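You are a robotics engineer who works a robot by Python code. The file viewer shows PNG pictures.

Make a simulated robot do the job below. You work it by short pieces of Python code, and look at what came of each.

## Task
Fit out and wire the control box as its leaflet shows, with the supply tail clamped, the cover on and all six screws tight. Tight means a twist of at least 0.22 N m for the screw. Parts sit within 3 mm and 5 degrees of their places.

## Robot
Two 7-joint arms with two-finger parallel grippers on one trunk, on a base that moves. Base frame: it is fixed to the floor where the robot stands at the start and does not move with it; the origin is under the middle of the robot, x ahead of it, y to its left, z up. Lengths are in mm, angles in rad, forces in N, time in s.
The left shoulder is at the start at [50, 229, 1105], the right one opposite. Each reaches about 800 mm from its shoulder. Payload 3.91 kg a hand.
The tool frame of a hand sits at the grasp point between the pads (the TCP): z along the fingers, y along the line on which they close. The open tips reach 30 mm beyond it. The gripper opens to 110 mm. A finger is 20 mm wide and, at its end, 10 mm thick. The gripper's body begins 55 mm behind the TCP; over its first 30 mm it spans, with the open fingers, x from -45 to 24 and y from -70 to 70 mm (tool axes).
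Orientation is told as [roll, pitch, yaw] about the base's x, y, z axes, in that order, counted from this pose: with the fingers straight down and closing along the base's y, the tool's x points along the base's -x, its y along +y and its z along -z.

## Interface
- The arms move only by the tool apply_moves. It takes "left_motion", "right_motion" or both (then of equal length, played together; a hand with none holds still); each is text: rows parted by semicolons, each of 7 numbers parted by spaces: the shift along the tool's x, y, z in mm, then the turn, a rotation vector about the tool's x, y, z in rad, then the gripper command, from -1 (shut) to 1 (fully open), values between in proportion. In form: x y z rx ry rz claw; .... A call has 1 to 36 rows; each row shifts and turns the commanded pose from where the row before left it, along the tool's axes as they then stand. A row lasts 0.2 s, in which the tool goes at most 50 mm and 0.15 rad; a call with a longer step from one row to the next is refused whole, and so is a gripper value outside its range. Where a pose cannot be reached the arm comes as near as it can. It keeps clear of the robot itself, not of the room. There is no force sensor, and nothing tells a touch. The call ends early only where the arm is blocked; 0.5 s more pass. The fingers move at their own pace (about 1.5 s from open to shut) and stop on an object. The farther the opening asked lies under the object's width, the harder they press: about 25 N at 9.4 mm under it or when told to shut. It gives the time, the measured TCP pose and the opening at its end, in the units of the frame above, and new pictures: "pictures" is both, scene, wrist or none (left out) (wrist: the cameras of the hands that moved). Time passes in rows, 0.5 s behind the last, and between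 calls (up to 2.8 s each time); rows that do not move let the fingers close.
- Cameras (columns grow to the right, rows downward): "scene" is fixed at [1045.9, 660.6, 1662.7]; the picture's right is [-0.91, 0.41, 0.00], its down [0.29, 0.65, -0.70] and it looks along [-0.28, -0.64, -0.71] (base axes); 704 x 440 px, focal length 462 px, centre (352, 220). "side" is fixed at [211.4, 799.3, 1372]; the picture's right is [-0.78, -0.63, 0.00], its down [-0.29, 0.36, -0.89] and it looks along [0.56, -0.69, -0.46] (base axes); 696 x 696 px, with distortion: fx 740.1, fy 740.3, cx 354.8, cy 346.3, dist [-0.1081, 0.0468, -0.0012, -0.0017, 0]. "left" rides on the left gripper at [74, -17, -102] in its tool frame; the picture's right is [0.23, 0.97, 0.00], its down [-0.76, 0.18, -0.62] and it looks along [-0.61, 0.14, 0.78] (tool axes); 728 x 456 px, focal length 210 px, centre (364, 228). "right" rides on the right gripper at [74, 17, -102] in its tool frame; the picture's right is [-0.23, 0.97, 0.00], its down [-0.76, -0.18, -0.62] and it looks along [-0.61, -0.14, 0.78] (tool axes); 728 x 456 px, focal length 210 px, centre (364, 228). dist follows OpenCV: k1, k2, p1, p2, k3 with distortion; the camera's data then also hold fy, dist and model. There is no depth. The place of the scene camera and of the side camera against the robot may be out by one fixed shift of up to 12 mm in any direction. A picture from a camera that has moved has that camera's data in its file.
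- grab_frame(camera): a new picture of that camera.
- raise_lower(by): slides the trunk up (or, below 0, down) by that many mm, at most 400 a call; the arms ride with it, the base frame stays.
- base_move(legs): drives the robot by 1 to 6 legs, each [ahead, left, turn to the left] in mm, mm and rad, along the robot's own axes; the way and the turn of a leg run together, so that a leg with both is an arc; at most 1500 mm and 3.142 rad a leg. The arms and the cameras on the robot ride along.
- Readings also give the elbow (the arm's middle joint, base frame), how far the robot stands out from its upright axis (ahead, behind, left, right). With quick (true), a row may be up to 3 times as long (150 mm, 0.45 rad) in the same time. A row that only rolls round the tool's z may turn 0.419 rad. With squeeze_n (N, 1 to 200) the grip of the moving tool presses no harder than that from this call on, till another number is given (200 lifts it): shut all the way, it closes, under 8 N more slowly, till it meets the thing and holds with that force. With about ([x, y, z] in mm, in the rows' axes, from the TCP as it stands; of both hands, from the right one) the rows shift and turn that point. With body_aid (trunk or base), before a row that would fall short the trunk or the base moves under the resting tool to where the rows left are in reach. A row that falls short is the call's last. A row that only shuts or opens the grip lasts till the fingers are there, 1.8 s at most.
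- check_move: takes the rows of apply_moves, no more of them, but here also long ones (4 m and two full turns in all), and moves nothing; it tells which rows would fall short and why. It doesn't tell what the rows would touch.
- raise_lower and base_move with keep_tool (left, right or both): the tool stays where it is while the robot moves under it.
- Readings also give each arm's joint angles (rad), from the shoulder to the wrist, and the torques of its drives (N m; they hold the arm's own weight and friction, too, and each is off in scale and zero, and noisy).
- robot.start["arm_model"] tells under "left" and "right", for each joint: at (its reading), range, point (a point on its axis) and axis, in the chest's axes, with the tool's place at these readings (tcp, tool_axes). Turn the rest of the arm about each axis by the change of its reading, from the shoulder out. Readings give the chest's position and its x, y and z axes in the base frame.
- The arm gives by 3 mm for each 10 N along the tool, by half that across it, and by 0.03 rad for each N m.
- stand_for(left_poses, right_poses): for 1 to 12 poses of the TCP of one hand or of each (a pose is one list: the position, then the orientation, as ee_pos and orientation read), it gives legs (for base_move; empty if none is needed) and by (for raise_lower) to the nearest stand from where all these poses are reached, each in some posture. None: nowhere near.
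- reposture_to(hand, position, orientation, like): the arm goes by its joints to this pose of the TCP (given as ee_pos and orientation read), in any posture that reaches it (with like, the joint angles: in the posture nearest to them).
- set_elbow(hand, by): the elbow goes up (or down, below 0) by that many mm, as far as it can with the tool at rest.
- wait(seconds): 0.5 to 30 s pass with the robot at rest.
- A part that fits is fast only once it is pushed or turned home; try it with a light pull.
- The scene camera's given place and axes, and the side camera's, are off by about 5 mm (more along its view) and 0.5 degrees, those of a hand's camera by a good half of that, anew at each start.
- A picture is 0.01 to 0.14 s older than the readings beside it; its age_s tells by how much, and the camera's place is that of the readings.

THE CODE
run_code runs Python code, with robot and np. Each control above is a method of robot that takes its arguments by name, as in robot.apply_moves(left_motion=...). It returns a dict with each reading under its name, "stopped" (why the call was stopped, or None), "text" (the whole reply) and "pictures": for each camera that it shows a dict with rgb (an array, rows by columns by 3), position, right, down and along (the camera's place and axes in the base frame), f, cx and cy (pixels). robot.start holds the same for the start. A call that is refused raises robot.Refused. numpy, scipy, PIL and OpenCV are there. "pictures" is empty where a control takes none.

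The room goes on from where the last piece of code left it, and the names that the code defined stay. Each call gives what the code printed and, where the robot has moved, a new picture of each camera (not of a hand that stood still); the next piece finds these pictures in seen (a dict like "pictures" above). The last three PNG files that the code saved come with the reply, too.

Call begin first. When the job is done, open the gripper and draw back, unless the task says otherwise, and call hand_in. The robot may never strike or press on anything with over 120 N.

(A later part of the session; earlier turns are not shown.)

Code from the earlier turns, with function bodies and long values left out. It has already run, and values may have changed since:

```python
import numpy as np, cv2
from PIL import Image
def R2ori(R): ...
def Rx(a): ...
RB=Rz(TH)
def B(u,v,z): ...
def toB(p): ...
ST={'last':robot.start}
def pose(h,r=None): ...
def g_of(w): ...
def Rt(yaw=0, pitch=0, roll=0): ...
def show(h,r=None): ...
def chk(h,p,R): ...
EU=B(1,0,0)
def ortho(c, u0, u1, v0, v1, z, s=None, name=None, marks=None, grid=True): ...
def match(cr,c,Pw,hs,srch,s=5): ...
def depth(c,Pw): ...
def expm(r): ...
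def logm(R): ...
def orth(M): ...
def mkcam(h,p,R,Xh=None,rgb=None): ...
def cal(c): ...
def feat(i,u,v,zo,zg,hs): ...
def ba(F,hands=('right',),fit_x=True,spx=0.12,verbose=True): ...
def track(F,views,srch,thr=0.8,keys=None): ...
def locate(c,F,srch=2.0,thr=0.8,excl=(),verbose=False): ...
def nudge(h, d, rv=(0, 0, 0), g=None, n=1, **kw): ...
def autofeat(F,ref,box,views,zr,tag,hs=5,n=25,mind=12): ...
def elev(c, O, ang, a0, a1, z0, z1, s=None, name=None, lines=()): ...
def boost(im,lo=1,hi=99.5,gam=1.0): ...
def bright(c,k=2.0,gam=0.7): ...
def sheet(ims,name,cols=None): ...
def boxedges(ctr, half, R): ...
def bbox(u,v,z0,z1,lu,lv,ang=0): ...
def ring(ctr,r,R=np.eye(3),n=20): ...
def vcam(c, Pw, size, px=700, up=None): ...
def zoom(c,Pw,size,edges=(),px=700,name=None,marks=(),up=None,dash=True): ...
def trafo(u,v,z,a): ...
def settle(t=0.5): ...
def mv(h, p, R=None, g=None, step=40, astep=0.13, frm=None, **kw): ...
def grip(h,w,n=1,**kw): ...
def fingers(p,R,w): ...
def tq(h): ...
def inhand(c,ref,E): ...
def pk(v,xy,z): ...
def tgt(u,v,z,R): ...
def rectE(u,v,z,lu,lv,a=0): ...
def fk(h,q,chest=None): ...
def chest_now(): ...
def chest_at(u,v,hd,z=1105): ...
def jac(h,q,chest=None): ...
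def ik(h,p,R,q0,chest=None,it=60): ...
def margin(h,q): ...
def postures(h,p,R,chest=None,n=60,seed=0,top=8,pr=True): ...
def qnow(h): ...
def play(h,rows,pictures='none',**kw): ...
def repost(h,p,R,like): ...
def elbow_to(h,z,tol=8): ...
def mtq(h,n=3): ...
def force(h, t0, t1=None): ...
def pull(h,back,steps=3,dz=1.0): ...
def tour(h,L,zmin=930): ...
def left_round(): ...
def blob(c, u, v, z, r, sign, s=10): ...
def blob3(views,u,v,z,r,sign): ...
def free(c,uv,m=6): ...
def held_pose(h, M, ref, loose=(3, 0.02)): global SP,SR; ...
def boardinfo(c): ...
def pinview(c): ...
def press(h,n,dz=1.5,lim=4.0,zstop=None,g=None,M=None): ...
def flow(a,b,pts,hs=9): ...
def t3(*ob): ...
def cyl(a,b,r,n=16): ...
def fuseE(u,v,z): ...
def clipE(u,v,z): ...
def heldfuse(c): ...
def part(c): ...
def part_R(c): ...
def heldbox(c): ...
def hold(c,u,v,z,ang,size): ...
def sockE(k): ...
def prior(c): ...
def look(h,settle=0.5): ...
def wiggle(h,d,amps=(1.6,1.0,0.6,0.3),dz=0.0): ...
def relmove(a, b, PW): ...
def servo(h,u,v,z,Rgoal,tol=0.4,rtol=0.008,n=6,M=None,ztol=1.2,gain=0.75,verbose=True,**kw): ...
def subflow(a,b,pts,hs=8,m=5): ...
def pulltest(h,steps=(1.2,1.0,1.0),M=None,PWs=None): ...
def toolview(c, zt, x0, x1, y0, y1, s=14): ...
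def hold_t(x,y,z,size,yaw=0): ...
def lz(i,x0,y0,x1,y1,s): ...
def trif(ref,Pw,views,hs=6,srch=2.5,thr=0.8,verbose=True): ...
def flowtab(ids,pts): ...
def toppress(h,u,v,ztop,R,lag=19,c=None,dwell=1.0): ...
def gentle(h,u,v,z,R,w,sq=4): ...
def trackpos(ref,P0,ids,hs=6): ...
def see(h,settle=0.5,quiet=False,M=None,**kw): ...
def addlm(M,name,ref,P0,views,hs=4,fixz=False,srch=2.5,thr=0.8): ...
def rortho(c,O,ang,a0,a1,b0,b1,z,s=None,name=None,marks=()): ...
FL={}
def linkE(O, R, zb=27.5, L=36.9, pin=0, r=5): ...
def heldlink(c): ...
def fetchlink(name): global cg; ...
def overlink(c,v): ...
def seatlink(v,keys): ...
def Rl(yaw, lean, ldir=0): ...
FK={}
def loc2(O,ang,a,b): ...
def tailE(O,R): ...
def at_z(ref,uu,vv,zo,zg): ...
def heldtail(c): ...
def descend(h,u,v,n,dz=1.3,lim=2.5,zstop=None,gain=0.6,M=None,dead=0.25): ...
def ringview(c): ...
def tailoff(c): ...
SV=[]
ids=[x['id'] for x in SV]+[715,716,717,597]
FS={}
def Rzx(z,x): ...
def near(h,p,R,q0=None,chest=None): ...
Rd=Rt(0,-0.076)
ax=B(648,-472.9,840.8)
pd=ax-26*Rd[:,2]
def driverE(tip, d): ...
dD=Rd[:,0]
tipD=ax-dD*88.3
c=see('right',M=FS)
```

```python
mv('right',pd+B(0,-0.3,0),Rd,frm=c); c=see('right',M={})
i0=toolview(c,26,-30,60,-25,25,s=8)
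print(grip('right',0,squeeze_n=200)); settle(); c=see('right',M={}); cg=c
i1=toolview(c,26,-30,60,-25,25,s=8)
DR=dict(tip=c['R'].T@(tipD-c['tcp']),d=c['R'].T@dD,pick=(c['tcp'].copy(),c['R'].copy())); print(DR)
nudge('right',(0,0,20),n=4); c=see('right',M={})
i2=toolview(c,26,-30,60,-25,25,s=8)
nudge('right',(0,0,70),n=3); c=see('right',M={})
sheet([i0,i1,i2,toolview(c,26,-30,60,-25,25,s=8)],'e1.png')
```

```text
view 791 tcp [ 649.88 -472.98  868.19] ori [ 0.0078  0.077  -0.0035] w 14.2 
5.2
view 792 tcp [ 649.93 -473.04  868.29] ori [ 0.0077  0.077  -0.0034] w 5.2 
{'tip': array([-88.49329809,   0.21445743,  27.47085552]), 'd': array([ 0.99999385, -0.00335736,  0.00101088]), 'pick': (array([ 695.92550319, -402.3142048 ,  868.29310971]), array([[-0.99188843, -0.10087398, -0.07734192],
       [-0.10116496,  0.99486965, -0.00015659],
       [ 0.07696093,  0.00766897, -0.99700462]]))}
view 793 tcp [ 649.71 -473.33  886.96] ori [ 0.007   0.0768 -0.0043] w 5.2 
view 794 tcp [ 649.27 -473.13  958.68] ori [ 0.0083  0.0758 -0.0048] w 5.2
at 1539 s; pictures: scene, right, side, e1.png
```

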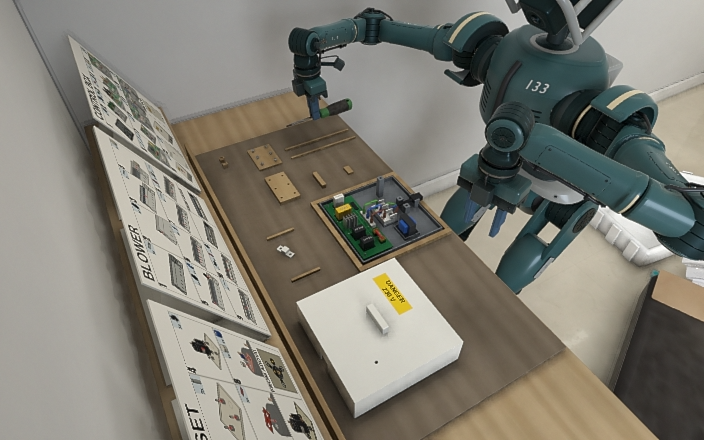

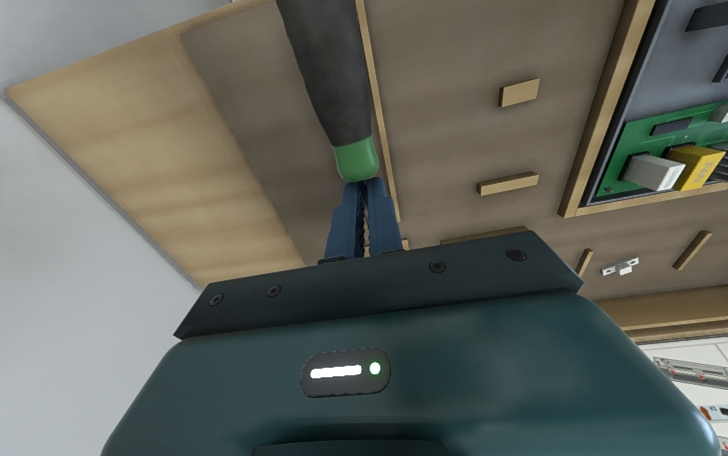

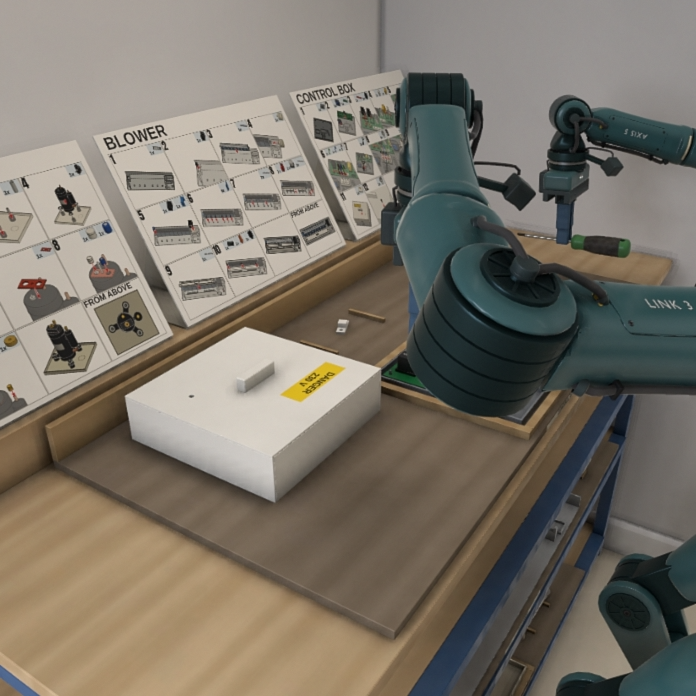

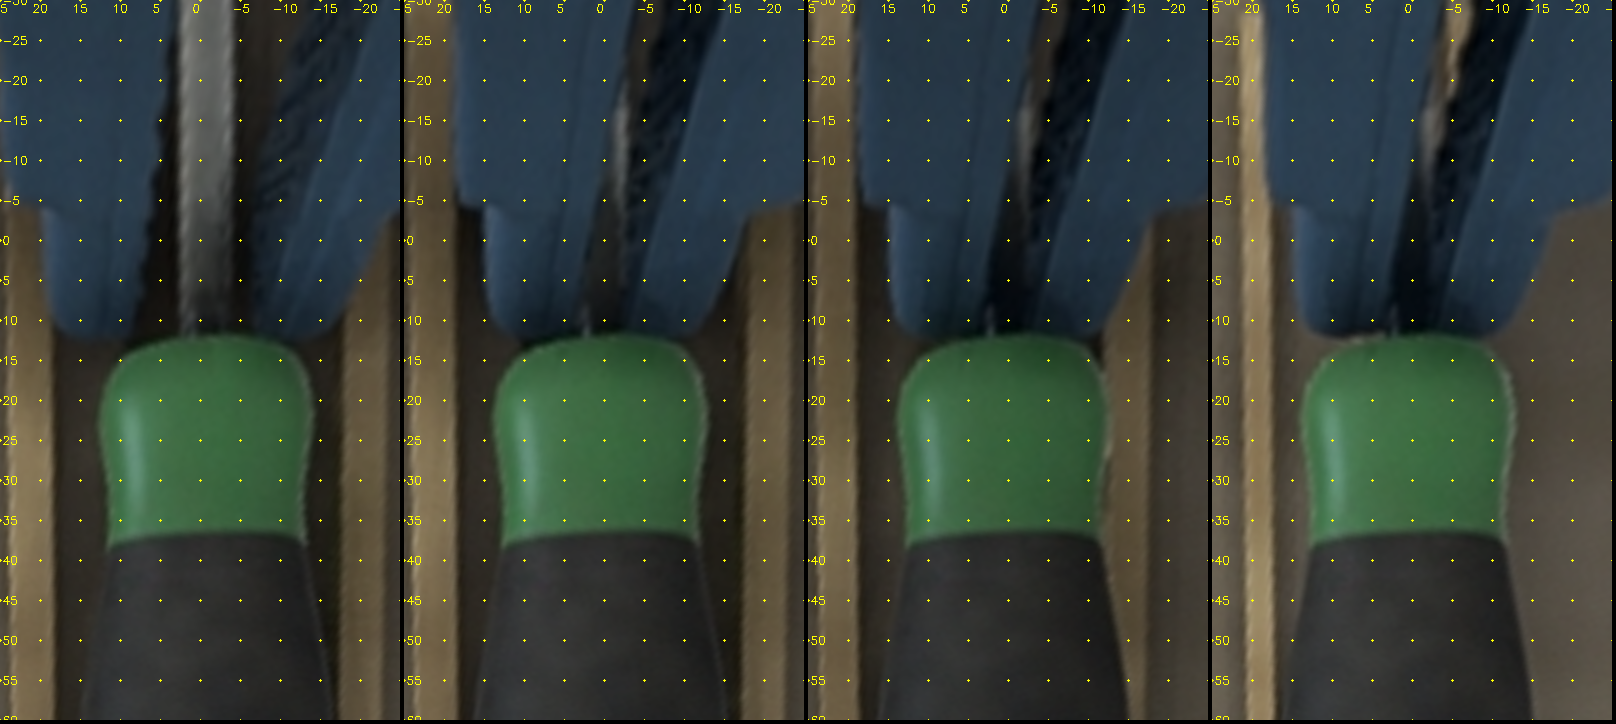

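```python
DR['tip']=np.array([-88.5,0.5,27.3]); DR['d']=np.array([1.,0,0])
al=0.5
Rpr=Rzx((0,np.cos(al),-np.sin(al)),(0,np.sin(al),np.cos(al))); ppr=B(610,30,990)
def leftgoal(pr,Rr,zend=-50):
    d=Rr@DR['d']; end=pr+Rr@DR['tip']+d*205
    z=-d; x=-(Rr[:,1]*np.sign(Rr[:,1]@EU)); x=x-z*(x@z); x/=np.linalg.norm(x)
    return end-z*zend,np.c_[x,np.cross(z,x),z]
pl,Rl_=leftgoal(ppr,Rpr); print(toB(pl),R2ori(RB.T@Rl_))
near('left',pl,Rl_); near('left',pl-Rl_[:,2]*110,Rl_); near('right',ppr,Rpr,[1.2,0.4,-1.3,1.8,-1.5,1.0,-0.4])
print(chk('left',pl-Rl_[:,2]*130,Rl_)['text'][:200])
mv('left',pl-Rl_[:,2]*130+B(0,40,0),Rl_,g=g_of(50)); show('left')
mv('right',B(640,-400,1010),Rt(-0.8),frm=c); mv('right',B(630,-250,1010),Rt(-np.pi/2)); show('right')
print(chk('right',ppr,Rpr)['text'][:300])
```

```text
[ 610.5          85.83980226 1035.27092316] [-0.5  0.   0. ]
  q [ 1.65  1.06 -1.36  1.99 -1.13  1.4  -2.18] margin 0.52 elbow [ 425.  401. 1126.] wrist [ 611.  177. 1202.]
  q [ 1.84  1.08 -1.28  1.8  -0.96  1.67 -2.24] margin 0.34 elbow [ 413.  405. 1156.] wrist [ 611.  230. 1299.]
  q [ 1.19  0.39 -1.23  1.87 -1.62  0.8  -0.26] margin 0.65 elbow [ 536. -418. 1005.] wrist [ 610. -137. 1081.]
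every row is in reach
left uvz [ 609.   190.1 1148.3] ori [-0.508 -0.004 -0.002] w 50.2 q [ 1.84  1.16 -1.24  1.72 -0.94  1.79 -2.35] el [ 395.  417. 1150.] t 1540.8 stop None
right uvz [ 629.4 -249.9 1007.5] ori [ 0.003 -0.003 -1.582] w 5.2 q [ 1.62  0.74 -1.34  1.9  -1.45  1.82 -0.37] el [ 503. -512. 1122.] t 1544.7 stop None
every row is in reach
at 1545 s; pictures: scene, right, left, side
```

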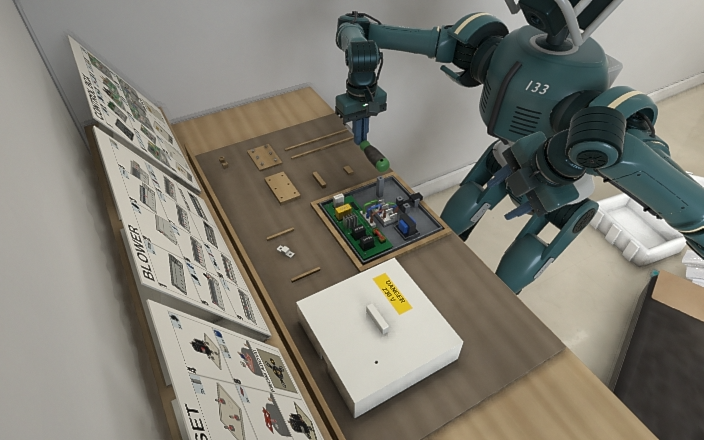

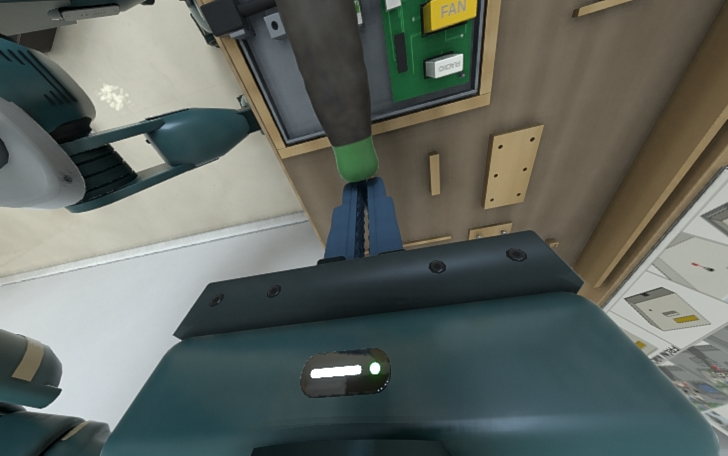

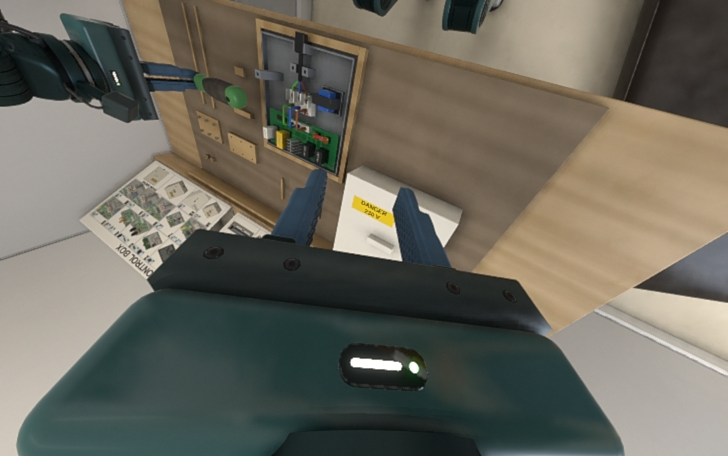

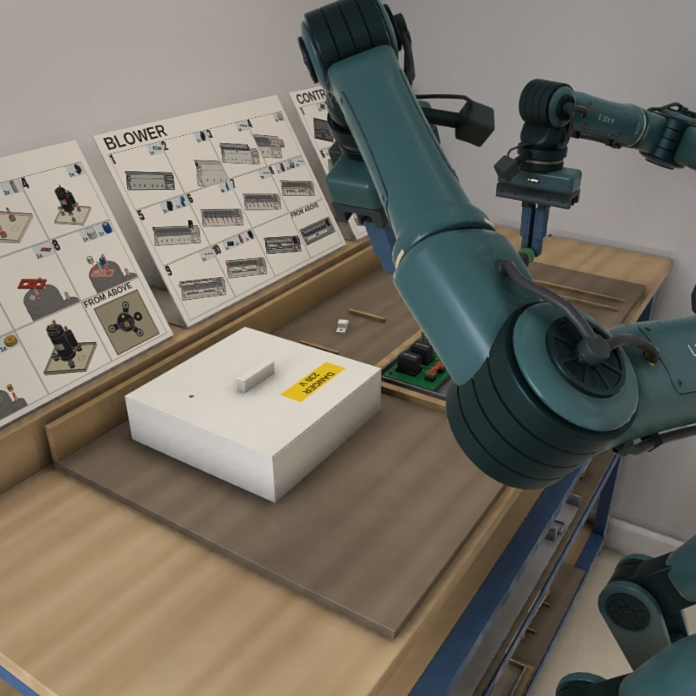

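```python
mv('right',B(615,-40,1020),Rpr,step=25,astep=0.08); mv('right',ppr,Rpr,step=20); cr=see('right',M={}); show('right')
pl,Rl_=leftgoal(cr['tcp'],cr['R'])
print(chk('left',pl,Rl_)['text'][:200])
mv('left',pl-Rl_[:,2]*110,Rl_,step=20); cl=see('left',M={}); cr=see('right',M={})
def drv_r(cr): return cr['tcp']+cr['R']@DR['tip'],cr['R']@DR['d']
tp,d=drv_r(cr)
sheet([zoom(bright(cl,1.3),tp+d*130,170,[driverE(tp,d)],px=900),zoom(bright(cr,1.3),tp+d*130,130,[driverE(tp,d)],px=900)],'e1.png')
```

```text
view 795 tcp [611.75  29.24 989.31] ori [-0.0011  1.071  -1.5705] w 5.2 
right uvz [613.   30.6 989.3] ori [-0.001  1.071 -1.572] w 5.2 q [ 1.21  0.39 -1.23  1.86 -1.61  0.8  -0.26] el [ 540. -418. 1007.] t 1550.6 stop None
every row is in reach
view 796 tcp [ 613.11  134.96 1132.68] ori [-0.4952  0.0009 -0.0017] w 50.2 
view 797 tcp [611.64  29.3  989.32] ori [-0.0014  1.071  -1.5706] w 5.2
at 1553 s; pictures: scene, right, left, side, e1.png
```

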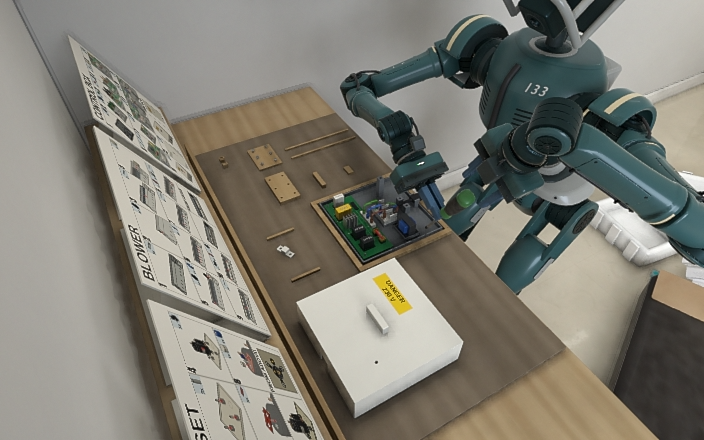

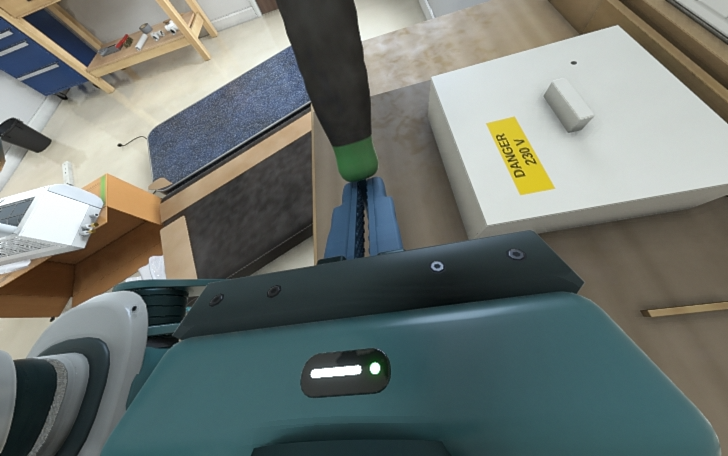

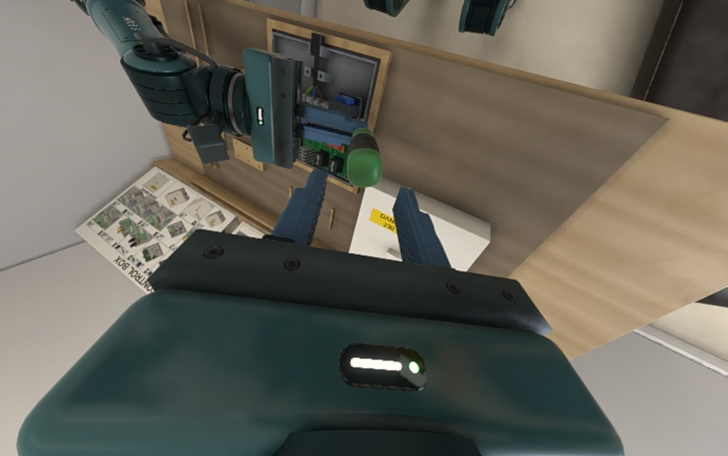

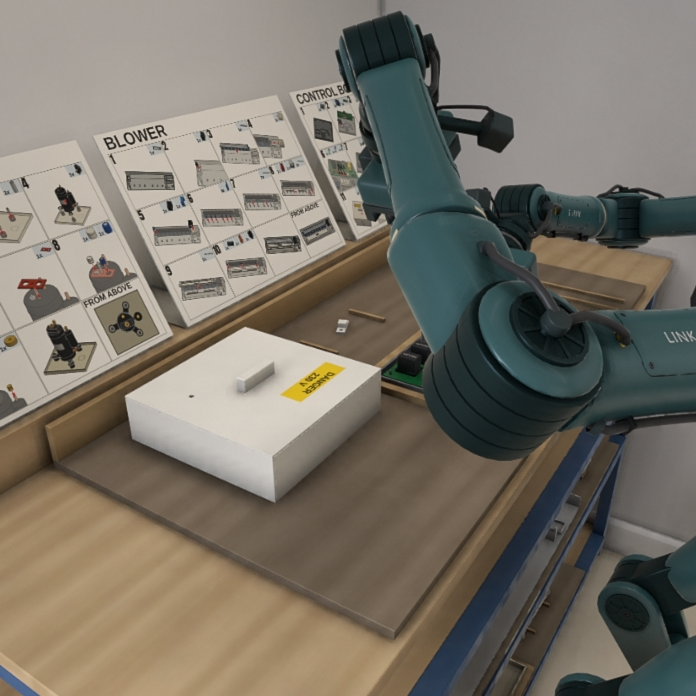

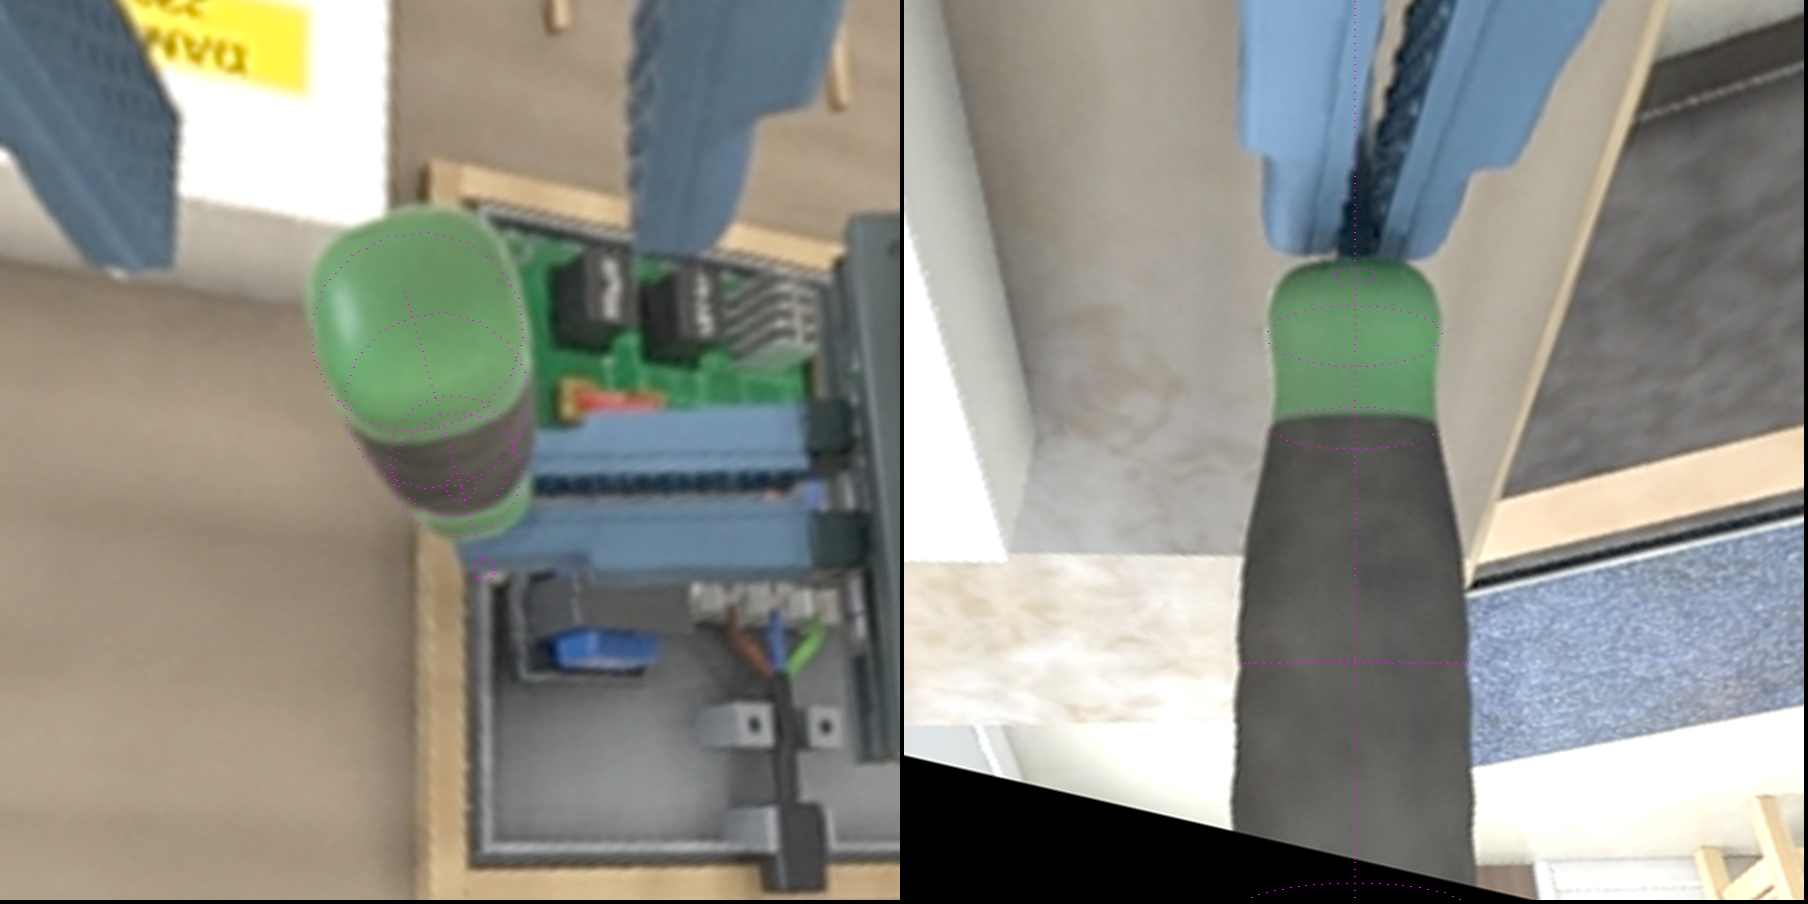

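```python
pl,Rl_=leftgoal(cr['tcp'],cr['R'],zend=-49)
mv('left',pl-Rl_[:,2]*50,Rl_,step=15,frm=cl); cl=see('left',M={})
mv('left',pl-Rl_[:,2]*10,Rl_,step=12,frm=cl); cl=see('left',M={})
mv('left',pl,Rl_,step=10,frm=cl); cl=see('left',M={}); cr=see('right',M={})
tp,d=drv_r(cr)
print('tip in left',cl['R'].T@(tp-cl['tcp']),'dir',cl['R'].T@d)
sheet([zoom(bright(cl,1.3),tp+d*130,130,[driverE(tp,d)],px=900),zoom(bright(cr,1.3),tp+d*140,100,[driverE(tp,d),fingers(cl['tcp'],cl['R'],cl['w'])],px=900)],'e1.png')
Image.fromarray(toolview(cr,27.3-25-12,20,100,-25,25,s=12)).save('e2.png')
```

```text
view 798 tcp [ 611.23  110.83 1078.31] ori [-0.4956  0.0005 -0.0023] w 50.2 
view 799 tcp [ 613.58   89.75 1044.92] ori [-0.5028  0.0048  0.0071] w 50.2 
view 800 tcp [ 611.29   86.91 1034.91] ori [-0.5078 -0.0032 -0.0011] w 50.2 
view 801 tcp [611.69  29.24 989.31] ori [-0.0012  1.071  -1.5705] w 5.2 
tip in left [ -0.52355351  -0.21793361 156.16158001] dir [-0.00219146 -0.00796341 -0.99996589]
at 1558 s; pictures: scene, left, side, e1.png, e2.png
```

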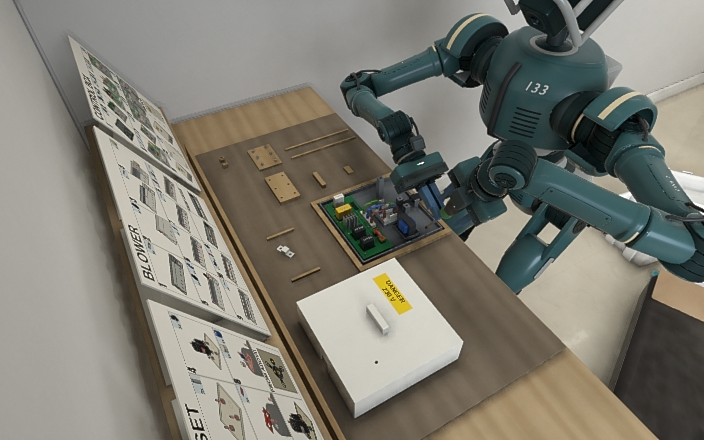

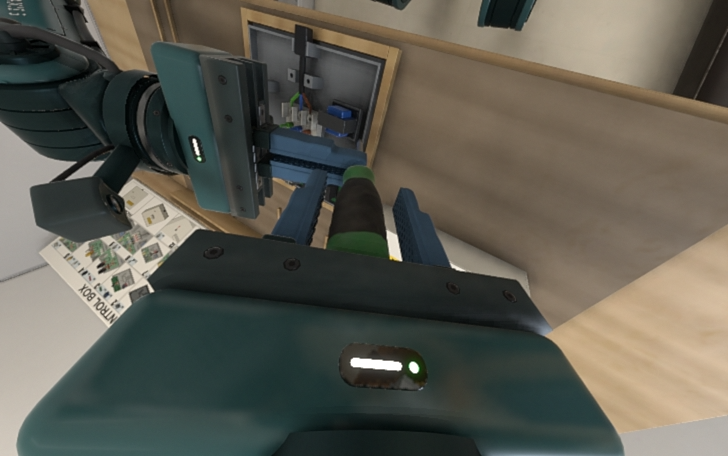

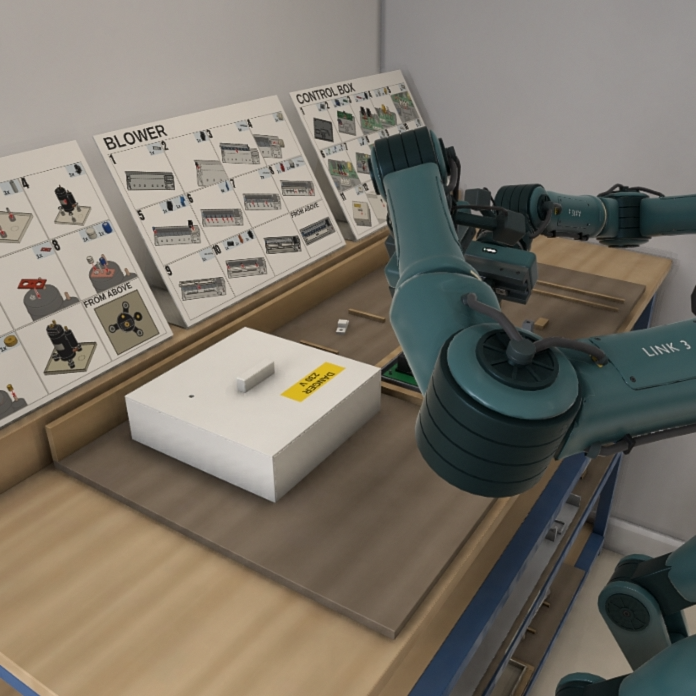

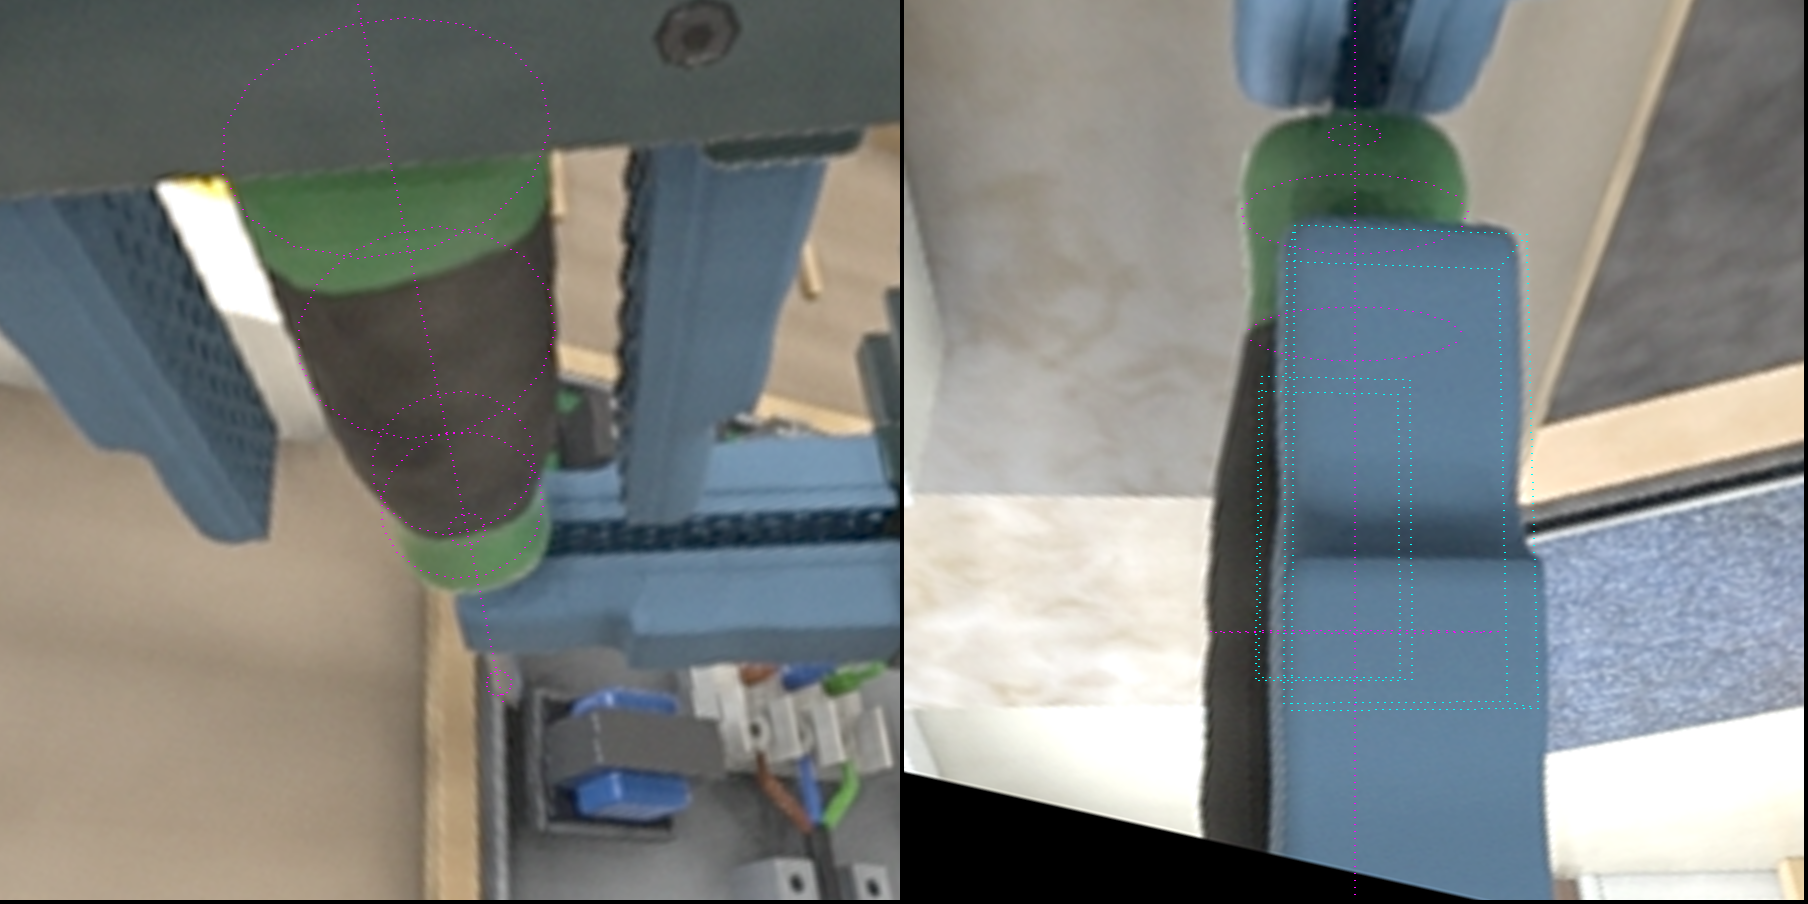

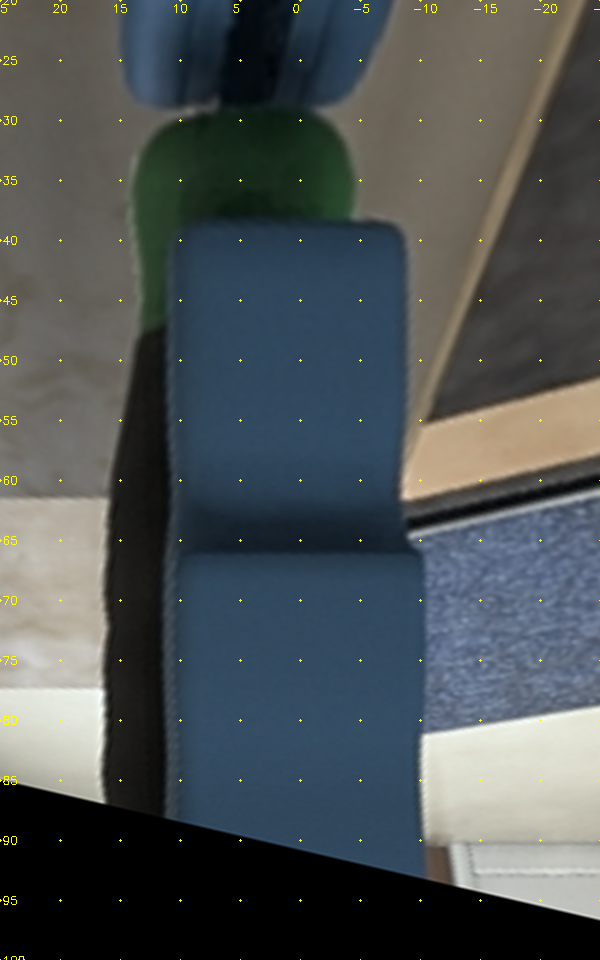

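```python
print(grip('left',0,squeeze_n=200)); settle(); cl=see('left',M={}); cr=see('right',M={})
tp,d=drv_r(cr); DL=dict(tip=cl['R'].T@(tp-cl['tcp']),d=cl['R'].T@d); print(DL)
HO=dict(pr=cr['tcp'].copy(),Rr=cr['R'].copy(),pl=cl['tcp'].copy(),Rl=cl['R'].copy())
if 25<cl['w']<34:
    grip('right',30); cr=see('right',M={})
    mv('right',cr['tcp']-cr['R'][:,2]*35,cr['R'],step=12,frm=cr); cr=see('right',M={}); cl=see('left',M={})
def drv_l(cl): return cl['tcp']+cl['R']@DL['tip'],cl['R']@DL['d']
tp,d=drv_l(cl)
sheet([zoom(bright(cl,1.3),tp+d*60,100,[driverE(tp,d)],px=900),zoom(bright(cr,1.3),tp+d*100,170,[driverE(tp,d)],px=900)],'e1.png')
```

```text
29.1
view 802 tcp [ 611.31   86.77 1034.81] ori [-0.5092 -0.004  -0.0016] w 29.1 
view 803 tcp [611.78  29.44 989.13] ori [-0.0048  1.0711 -1.5743] w 5.1 
{'tip': array([ -0.35979383,   0.36089182, 156.06560743]), 'd': array([-0.00441135, -0.00957723, -0.99994441])}
view 804 tcp [611.81  29.45 989.15] ori [-0.0047  1.0716 -1.5733] w 30.2 
view 805 tcp [ 609.14   -0.66 1006.18] ori [-0.0058  1.071  -1.5754] w 30.2 
view 806 tcp [ 611.49   86.05 1035.22] ori [-0.5079 -0.0021 -0.0017] w 29.0
at 1564 s; pictures: scene, right, left, side, e1.png
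```

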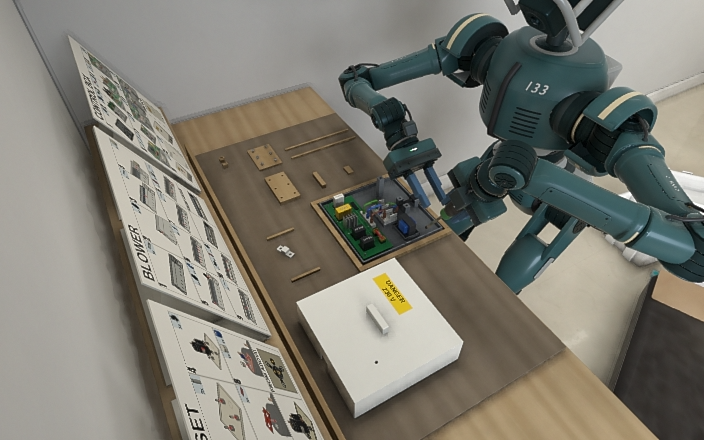

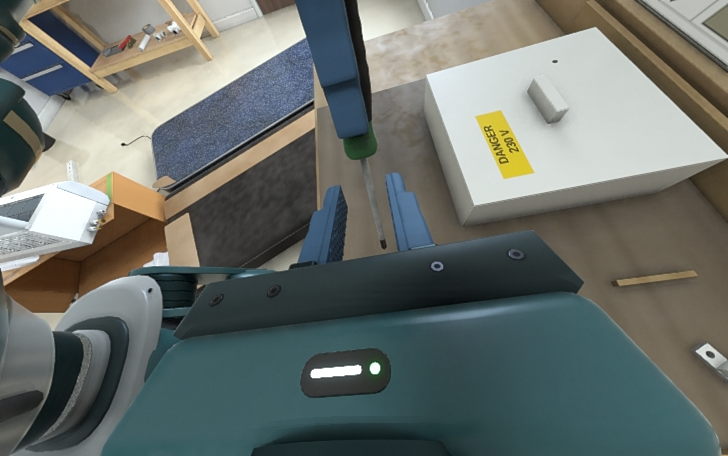

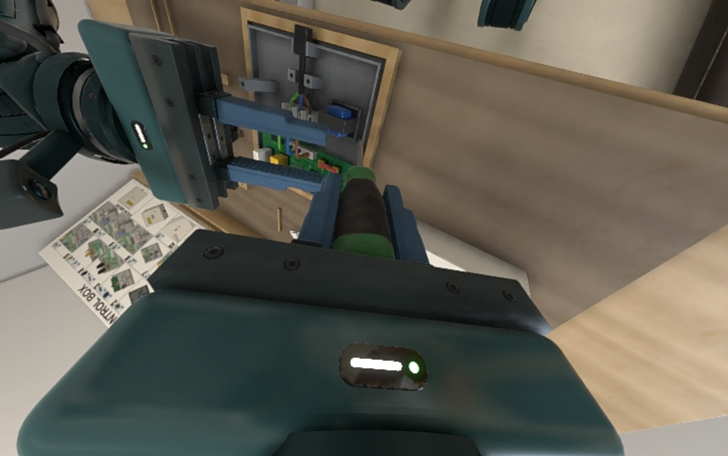

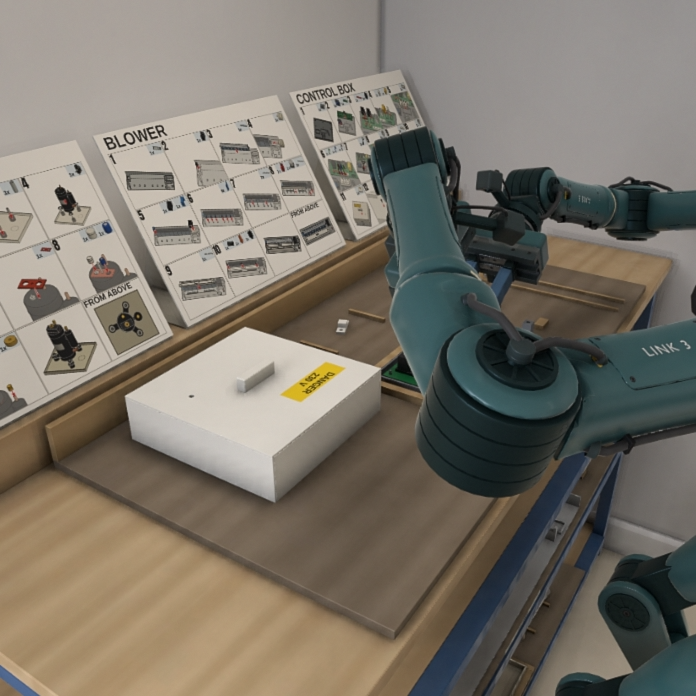

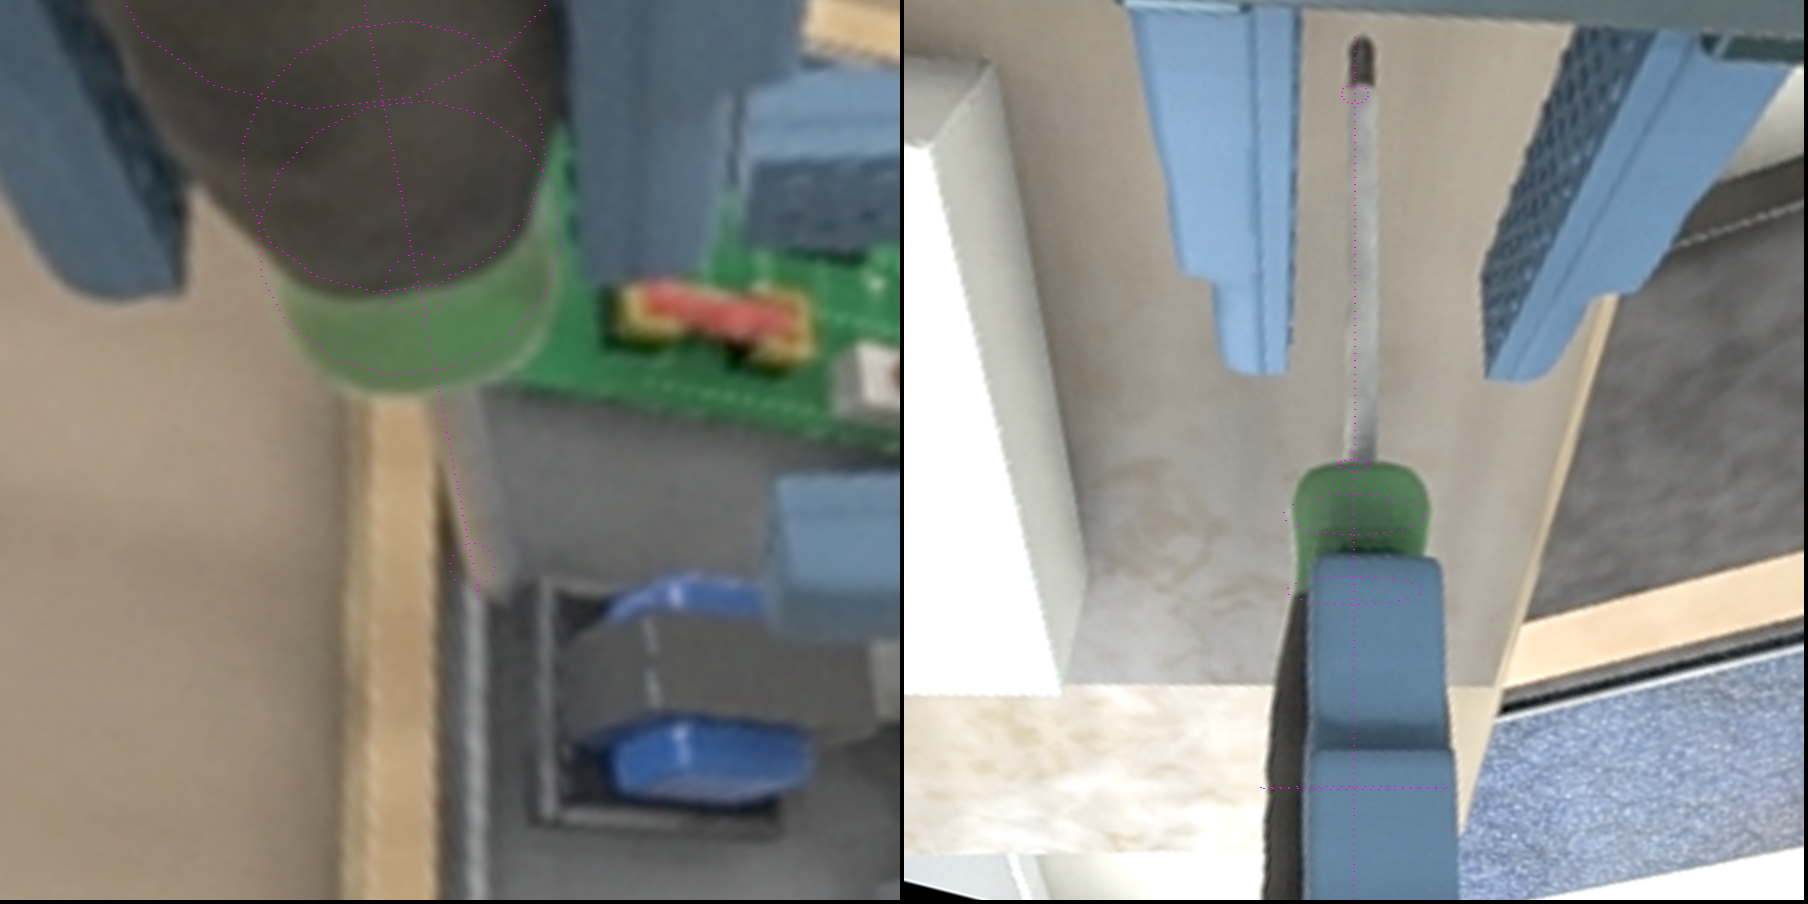

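```python
import inspect
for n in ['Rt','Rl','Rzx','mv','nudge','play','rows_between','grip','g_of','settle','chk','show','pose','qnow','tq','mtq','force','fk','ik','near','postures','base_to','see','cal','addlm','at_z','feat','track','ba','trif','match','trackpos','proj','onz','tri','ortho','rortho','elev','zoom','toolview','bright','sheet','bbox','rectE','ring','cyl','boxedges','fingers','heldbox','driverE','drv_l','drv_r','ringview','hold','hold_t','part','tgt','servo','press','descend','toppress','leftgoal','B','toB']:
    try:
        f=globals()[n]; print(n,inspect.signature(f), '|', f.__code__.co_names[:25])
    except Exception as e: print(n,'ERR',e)
print(DL,DR,HO)
print(pose('left'),pose('right'))
print(list(seen.keys()))
```

```text
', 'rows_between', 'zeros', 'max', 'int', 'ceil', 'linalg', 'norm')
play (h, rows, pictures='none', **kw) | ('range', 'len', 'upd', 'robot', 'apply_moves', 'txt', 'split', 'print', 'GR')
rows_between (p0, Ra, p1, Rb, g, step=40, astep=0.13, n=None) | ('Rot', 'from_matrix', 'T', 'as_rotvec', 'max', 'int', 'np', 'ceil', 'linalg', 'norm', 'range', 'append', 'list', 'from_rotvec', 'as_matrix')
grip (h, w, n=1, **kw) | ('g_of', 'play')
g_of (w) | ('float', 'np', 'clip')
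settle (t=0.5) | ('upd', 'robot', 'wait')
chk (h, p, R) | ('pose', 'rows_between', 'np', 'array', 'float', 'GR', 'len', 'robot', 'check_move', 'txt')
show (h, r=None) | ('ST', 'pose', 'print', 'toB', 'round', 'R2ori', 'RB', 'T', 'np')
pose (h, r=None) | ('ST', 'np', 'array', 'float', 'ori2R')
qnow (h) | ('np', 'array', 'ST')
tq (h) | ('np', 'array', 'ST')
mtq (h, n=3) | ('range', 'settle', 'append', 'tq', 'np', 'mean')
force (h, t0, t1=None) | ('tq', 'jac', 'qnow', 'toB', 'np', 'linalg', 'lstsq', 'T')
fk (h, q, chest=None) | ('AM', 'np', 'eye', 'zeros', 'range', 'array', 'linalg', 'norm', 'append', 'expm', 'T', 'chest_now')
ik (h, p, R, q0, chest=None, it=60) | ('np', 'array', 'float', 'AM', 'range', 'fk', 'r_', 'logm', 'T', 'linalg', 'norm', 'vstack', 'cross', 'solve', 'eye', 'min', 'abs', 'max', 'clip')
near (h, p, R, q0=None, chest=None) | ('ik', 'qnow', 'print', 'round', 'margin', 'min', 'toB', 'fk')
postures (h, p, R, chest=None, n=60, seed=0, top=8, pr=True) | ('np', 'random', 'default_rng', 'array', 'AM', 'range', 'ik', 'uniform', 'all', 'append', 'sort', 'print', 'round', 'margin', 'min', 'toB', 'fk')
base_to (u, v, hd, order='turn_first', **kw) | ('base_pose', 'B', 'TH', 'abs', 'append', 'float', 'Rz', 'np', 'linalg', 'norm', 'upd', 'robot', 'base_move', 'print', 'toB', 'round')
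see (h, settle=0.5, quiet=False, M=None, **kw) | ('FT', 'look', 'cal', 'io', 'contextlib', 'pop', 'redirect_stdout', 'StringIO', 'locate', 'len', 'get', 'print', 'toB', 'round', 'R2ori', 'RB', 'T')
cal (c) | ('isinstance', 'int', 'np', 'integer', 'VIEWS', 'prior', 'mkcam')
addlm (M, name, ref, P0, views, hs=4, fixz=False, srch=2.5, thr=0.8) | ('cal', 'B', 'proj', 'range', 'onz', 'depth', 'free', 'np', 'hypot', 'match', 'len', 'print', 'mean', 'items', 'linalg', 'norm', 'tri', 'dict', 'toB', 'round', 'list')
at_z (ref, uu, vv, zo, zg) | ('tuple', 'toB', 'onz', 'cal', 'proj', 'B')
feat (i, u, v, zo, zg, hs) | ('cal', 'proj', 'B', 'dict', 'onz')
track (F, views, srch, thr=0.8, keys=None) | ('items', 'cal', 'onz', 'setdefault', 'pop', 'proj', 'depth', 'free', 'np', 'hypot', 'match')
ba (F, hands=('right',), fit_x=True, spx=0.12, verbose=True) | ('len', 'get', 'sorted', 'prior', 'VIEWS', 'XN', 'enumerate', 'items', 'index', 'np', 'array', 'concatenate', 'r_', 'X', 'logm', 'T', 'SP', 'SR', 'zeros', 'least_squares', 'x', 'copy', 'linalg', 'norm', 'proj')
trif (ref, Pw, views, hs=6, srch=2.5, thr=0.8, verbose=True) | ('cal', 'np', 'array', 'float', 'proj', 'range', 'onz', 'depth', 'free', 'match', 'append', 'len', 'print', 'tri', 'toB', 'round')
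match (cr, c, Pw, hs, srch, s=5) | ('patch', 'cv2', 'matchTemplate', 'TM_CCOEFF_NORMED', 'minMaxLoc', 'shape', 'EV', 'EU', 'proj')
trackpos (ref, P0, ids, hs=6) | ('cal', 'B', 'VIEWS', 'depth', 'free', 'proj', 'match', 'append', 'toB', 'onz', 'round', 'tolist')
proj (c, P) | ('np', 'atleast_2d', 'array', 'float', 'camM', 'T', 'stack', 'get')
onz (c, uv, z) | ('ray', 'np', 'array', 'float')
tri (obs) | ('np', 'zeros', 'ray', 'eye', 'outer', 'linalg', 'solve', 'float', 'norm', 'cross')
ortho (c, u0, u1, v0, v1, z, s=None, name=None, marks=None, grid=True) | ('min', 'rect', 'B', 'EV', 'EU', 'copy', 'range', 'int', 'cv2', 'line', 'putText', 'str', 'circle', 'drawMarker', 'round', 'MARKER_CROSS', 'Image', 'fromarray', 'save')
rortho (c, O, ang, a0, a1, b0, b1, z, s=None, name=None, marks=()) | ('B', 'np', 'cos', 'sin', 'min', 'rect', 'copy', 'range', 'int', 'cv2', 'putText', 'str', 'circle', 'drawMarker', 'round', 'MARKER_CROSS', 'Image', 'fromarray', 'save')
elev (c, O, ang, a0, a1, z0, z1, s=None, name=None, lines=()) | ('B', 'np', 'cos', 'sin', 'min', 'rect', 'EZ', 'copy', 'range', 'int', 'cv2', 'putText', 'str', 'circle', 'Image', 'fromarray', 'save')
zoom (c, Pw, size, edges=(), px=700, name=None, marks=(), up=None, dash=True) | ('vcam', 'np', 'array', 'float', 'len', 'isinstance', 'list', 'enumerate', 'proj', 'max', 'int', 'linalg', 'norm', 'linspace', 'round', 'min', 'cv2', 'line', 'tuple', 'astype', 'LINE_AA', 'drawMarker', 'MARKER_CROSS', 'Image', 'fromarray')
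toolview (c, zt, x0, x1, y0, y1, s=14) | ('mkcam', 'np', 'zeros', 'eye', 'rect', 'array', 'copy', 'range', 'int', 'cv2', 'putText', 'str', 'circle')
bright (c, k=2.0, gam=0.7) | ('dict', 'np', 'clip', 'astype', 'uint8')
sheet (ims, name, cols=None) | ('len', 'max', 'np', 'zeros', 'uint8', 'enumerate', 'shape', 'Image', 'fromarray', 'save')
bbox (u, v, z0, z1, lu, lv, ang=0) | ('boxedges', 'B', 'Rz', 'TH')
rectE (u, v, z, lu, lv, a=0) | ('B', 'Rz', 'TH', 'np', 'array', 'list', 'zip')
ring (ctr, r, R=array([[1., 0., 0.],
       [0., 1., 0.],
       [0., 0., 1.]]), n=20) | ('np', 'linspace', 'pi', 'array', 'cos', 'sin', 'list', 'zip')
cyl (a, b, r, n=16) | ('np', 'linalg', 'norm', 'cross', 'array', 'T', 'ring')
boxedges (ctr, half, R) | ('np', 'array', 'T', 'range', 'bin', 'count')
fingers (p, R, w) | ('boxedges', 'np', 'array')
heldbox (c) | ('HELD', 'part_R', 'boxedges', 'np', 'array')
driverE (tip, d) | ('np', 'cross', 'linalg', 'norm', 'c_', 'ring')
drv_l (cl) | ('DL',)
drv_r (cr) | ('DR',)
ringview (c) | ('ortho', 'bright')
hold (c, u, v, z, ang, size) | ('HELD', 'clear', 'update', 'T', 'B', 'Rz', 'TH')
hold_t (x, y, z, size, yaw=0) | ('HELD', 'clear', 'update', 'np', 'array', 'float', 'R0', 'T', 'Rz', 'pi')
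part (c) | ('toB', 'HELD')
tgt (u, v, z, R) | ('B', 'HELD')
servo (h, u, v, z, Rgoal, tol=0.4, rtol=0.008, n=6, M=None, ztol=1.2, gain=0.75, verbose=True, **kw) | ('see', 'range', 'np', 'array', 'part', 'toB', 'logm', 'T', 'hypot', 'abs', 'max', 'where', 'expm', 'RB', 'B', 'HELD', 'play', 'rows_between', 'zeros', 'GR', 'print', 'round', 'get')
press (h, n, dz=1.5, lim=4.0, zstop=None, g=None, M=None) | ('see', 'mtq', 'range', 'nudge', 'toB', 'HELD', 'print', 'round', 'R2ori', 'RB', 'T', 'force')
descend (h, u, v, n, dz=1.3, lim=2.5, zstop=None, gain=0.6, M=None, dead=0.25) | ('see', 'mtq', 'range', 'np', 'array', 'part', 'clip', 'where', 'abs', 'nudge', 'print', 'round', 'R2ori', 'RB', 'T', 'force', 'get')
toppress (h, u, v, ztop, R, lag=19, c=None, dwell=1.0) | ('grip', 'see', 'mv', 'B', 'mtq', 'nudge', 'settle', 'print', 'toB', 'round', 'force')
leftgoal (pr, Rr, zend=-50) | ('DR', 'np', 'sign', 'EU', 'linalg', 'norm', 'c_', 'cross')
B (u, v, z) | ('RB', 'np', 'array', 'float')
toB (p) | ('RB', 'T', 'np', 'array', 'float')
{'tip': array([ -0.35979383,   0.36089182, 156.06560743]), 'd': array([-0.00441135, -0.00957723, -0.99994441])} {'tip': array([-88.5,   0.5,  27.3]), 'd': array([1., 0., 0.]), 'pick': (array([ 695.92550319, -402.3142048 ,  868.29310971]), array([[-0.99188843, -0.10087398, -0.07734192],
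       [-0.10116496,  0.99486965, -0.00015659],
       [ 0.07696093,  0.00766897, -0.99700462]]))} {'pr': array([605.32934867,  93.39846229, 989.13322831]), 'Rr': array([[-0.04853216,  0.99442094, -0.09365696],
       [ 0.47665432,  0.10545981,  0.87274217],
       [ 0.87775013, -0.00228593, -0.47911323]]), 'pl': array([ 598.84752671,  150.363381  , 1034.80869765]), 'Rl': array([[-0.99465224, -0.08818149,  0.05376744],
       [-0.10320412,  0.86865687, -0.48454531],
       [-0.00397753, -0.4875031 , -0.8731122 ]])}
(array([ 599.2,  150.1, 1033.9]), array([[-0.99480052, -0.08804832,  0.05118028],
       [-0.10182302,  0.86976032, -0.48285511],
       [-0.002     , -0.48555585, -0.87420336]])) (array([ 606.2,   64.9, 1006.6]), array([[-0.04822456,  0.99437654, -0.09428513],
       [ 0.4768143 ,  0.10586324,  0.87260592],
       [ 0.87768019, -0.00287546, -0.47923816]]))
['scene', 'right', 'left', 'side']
at 1564 s; pictures: none, as the robot has not moved
```

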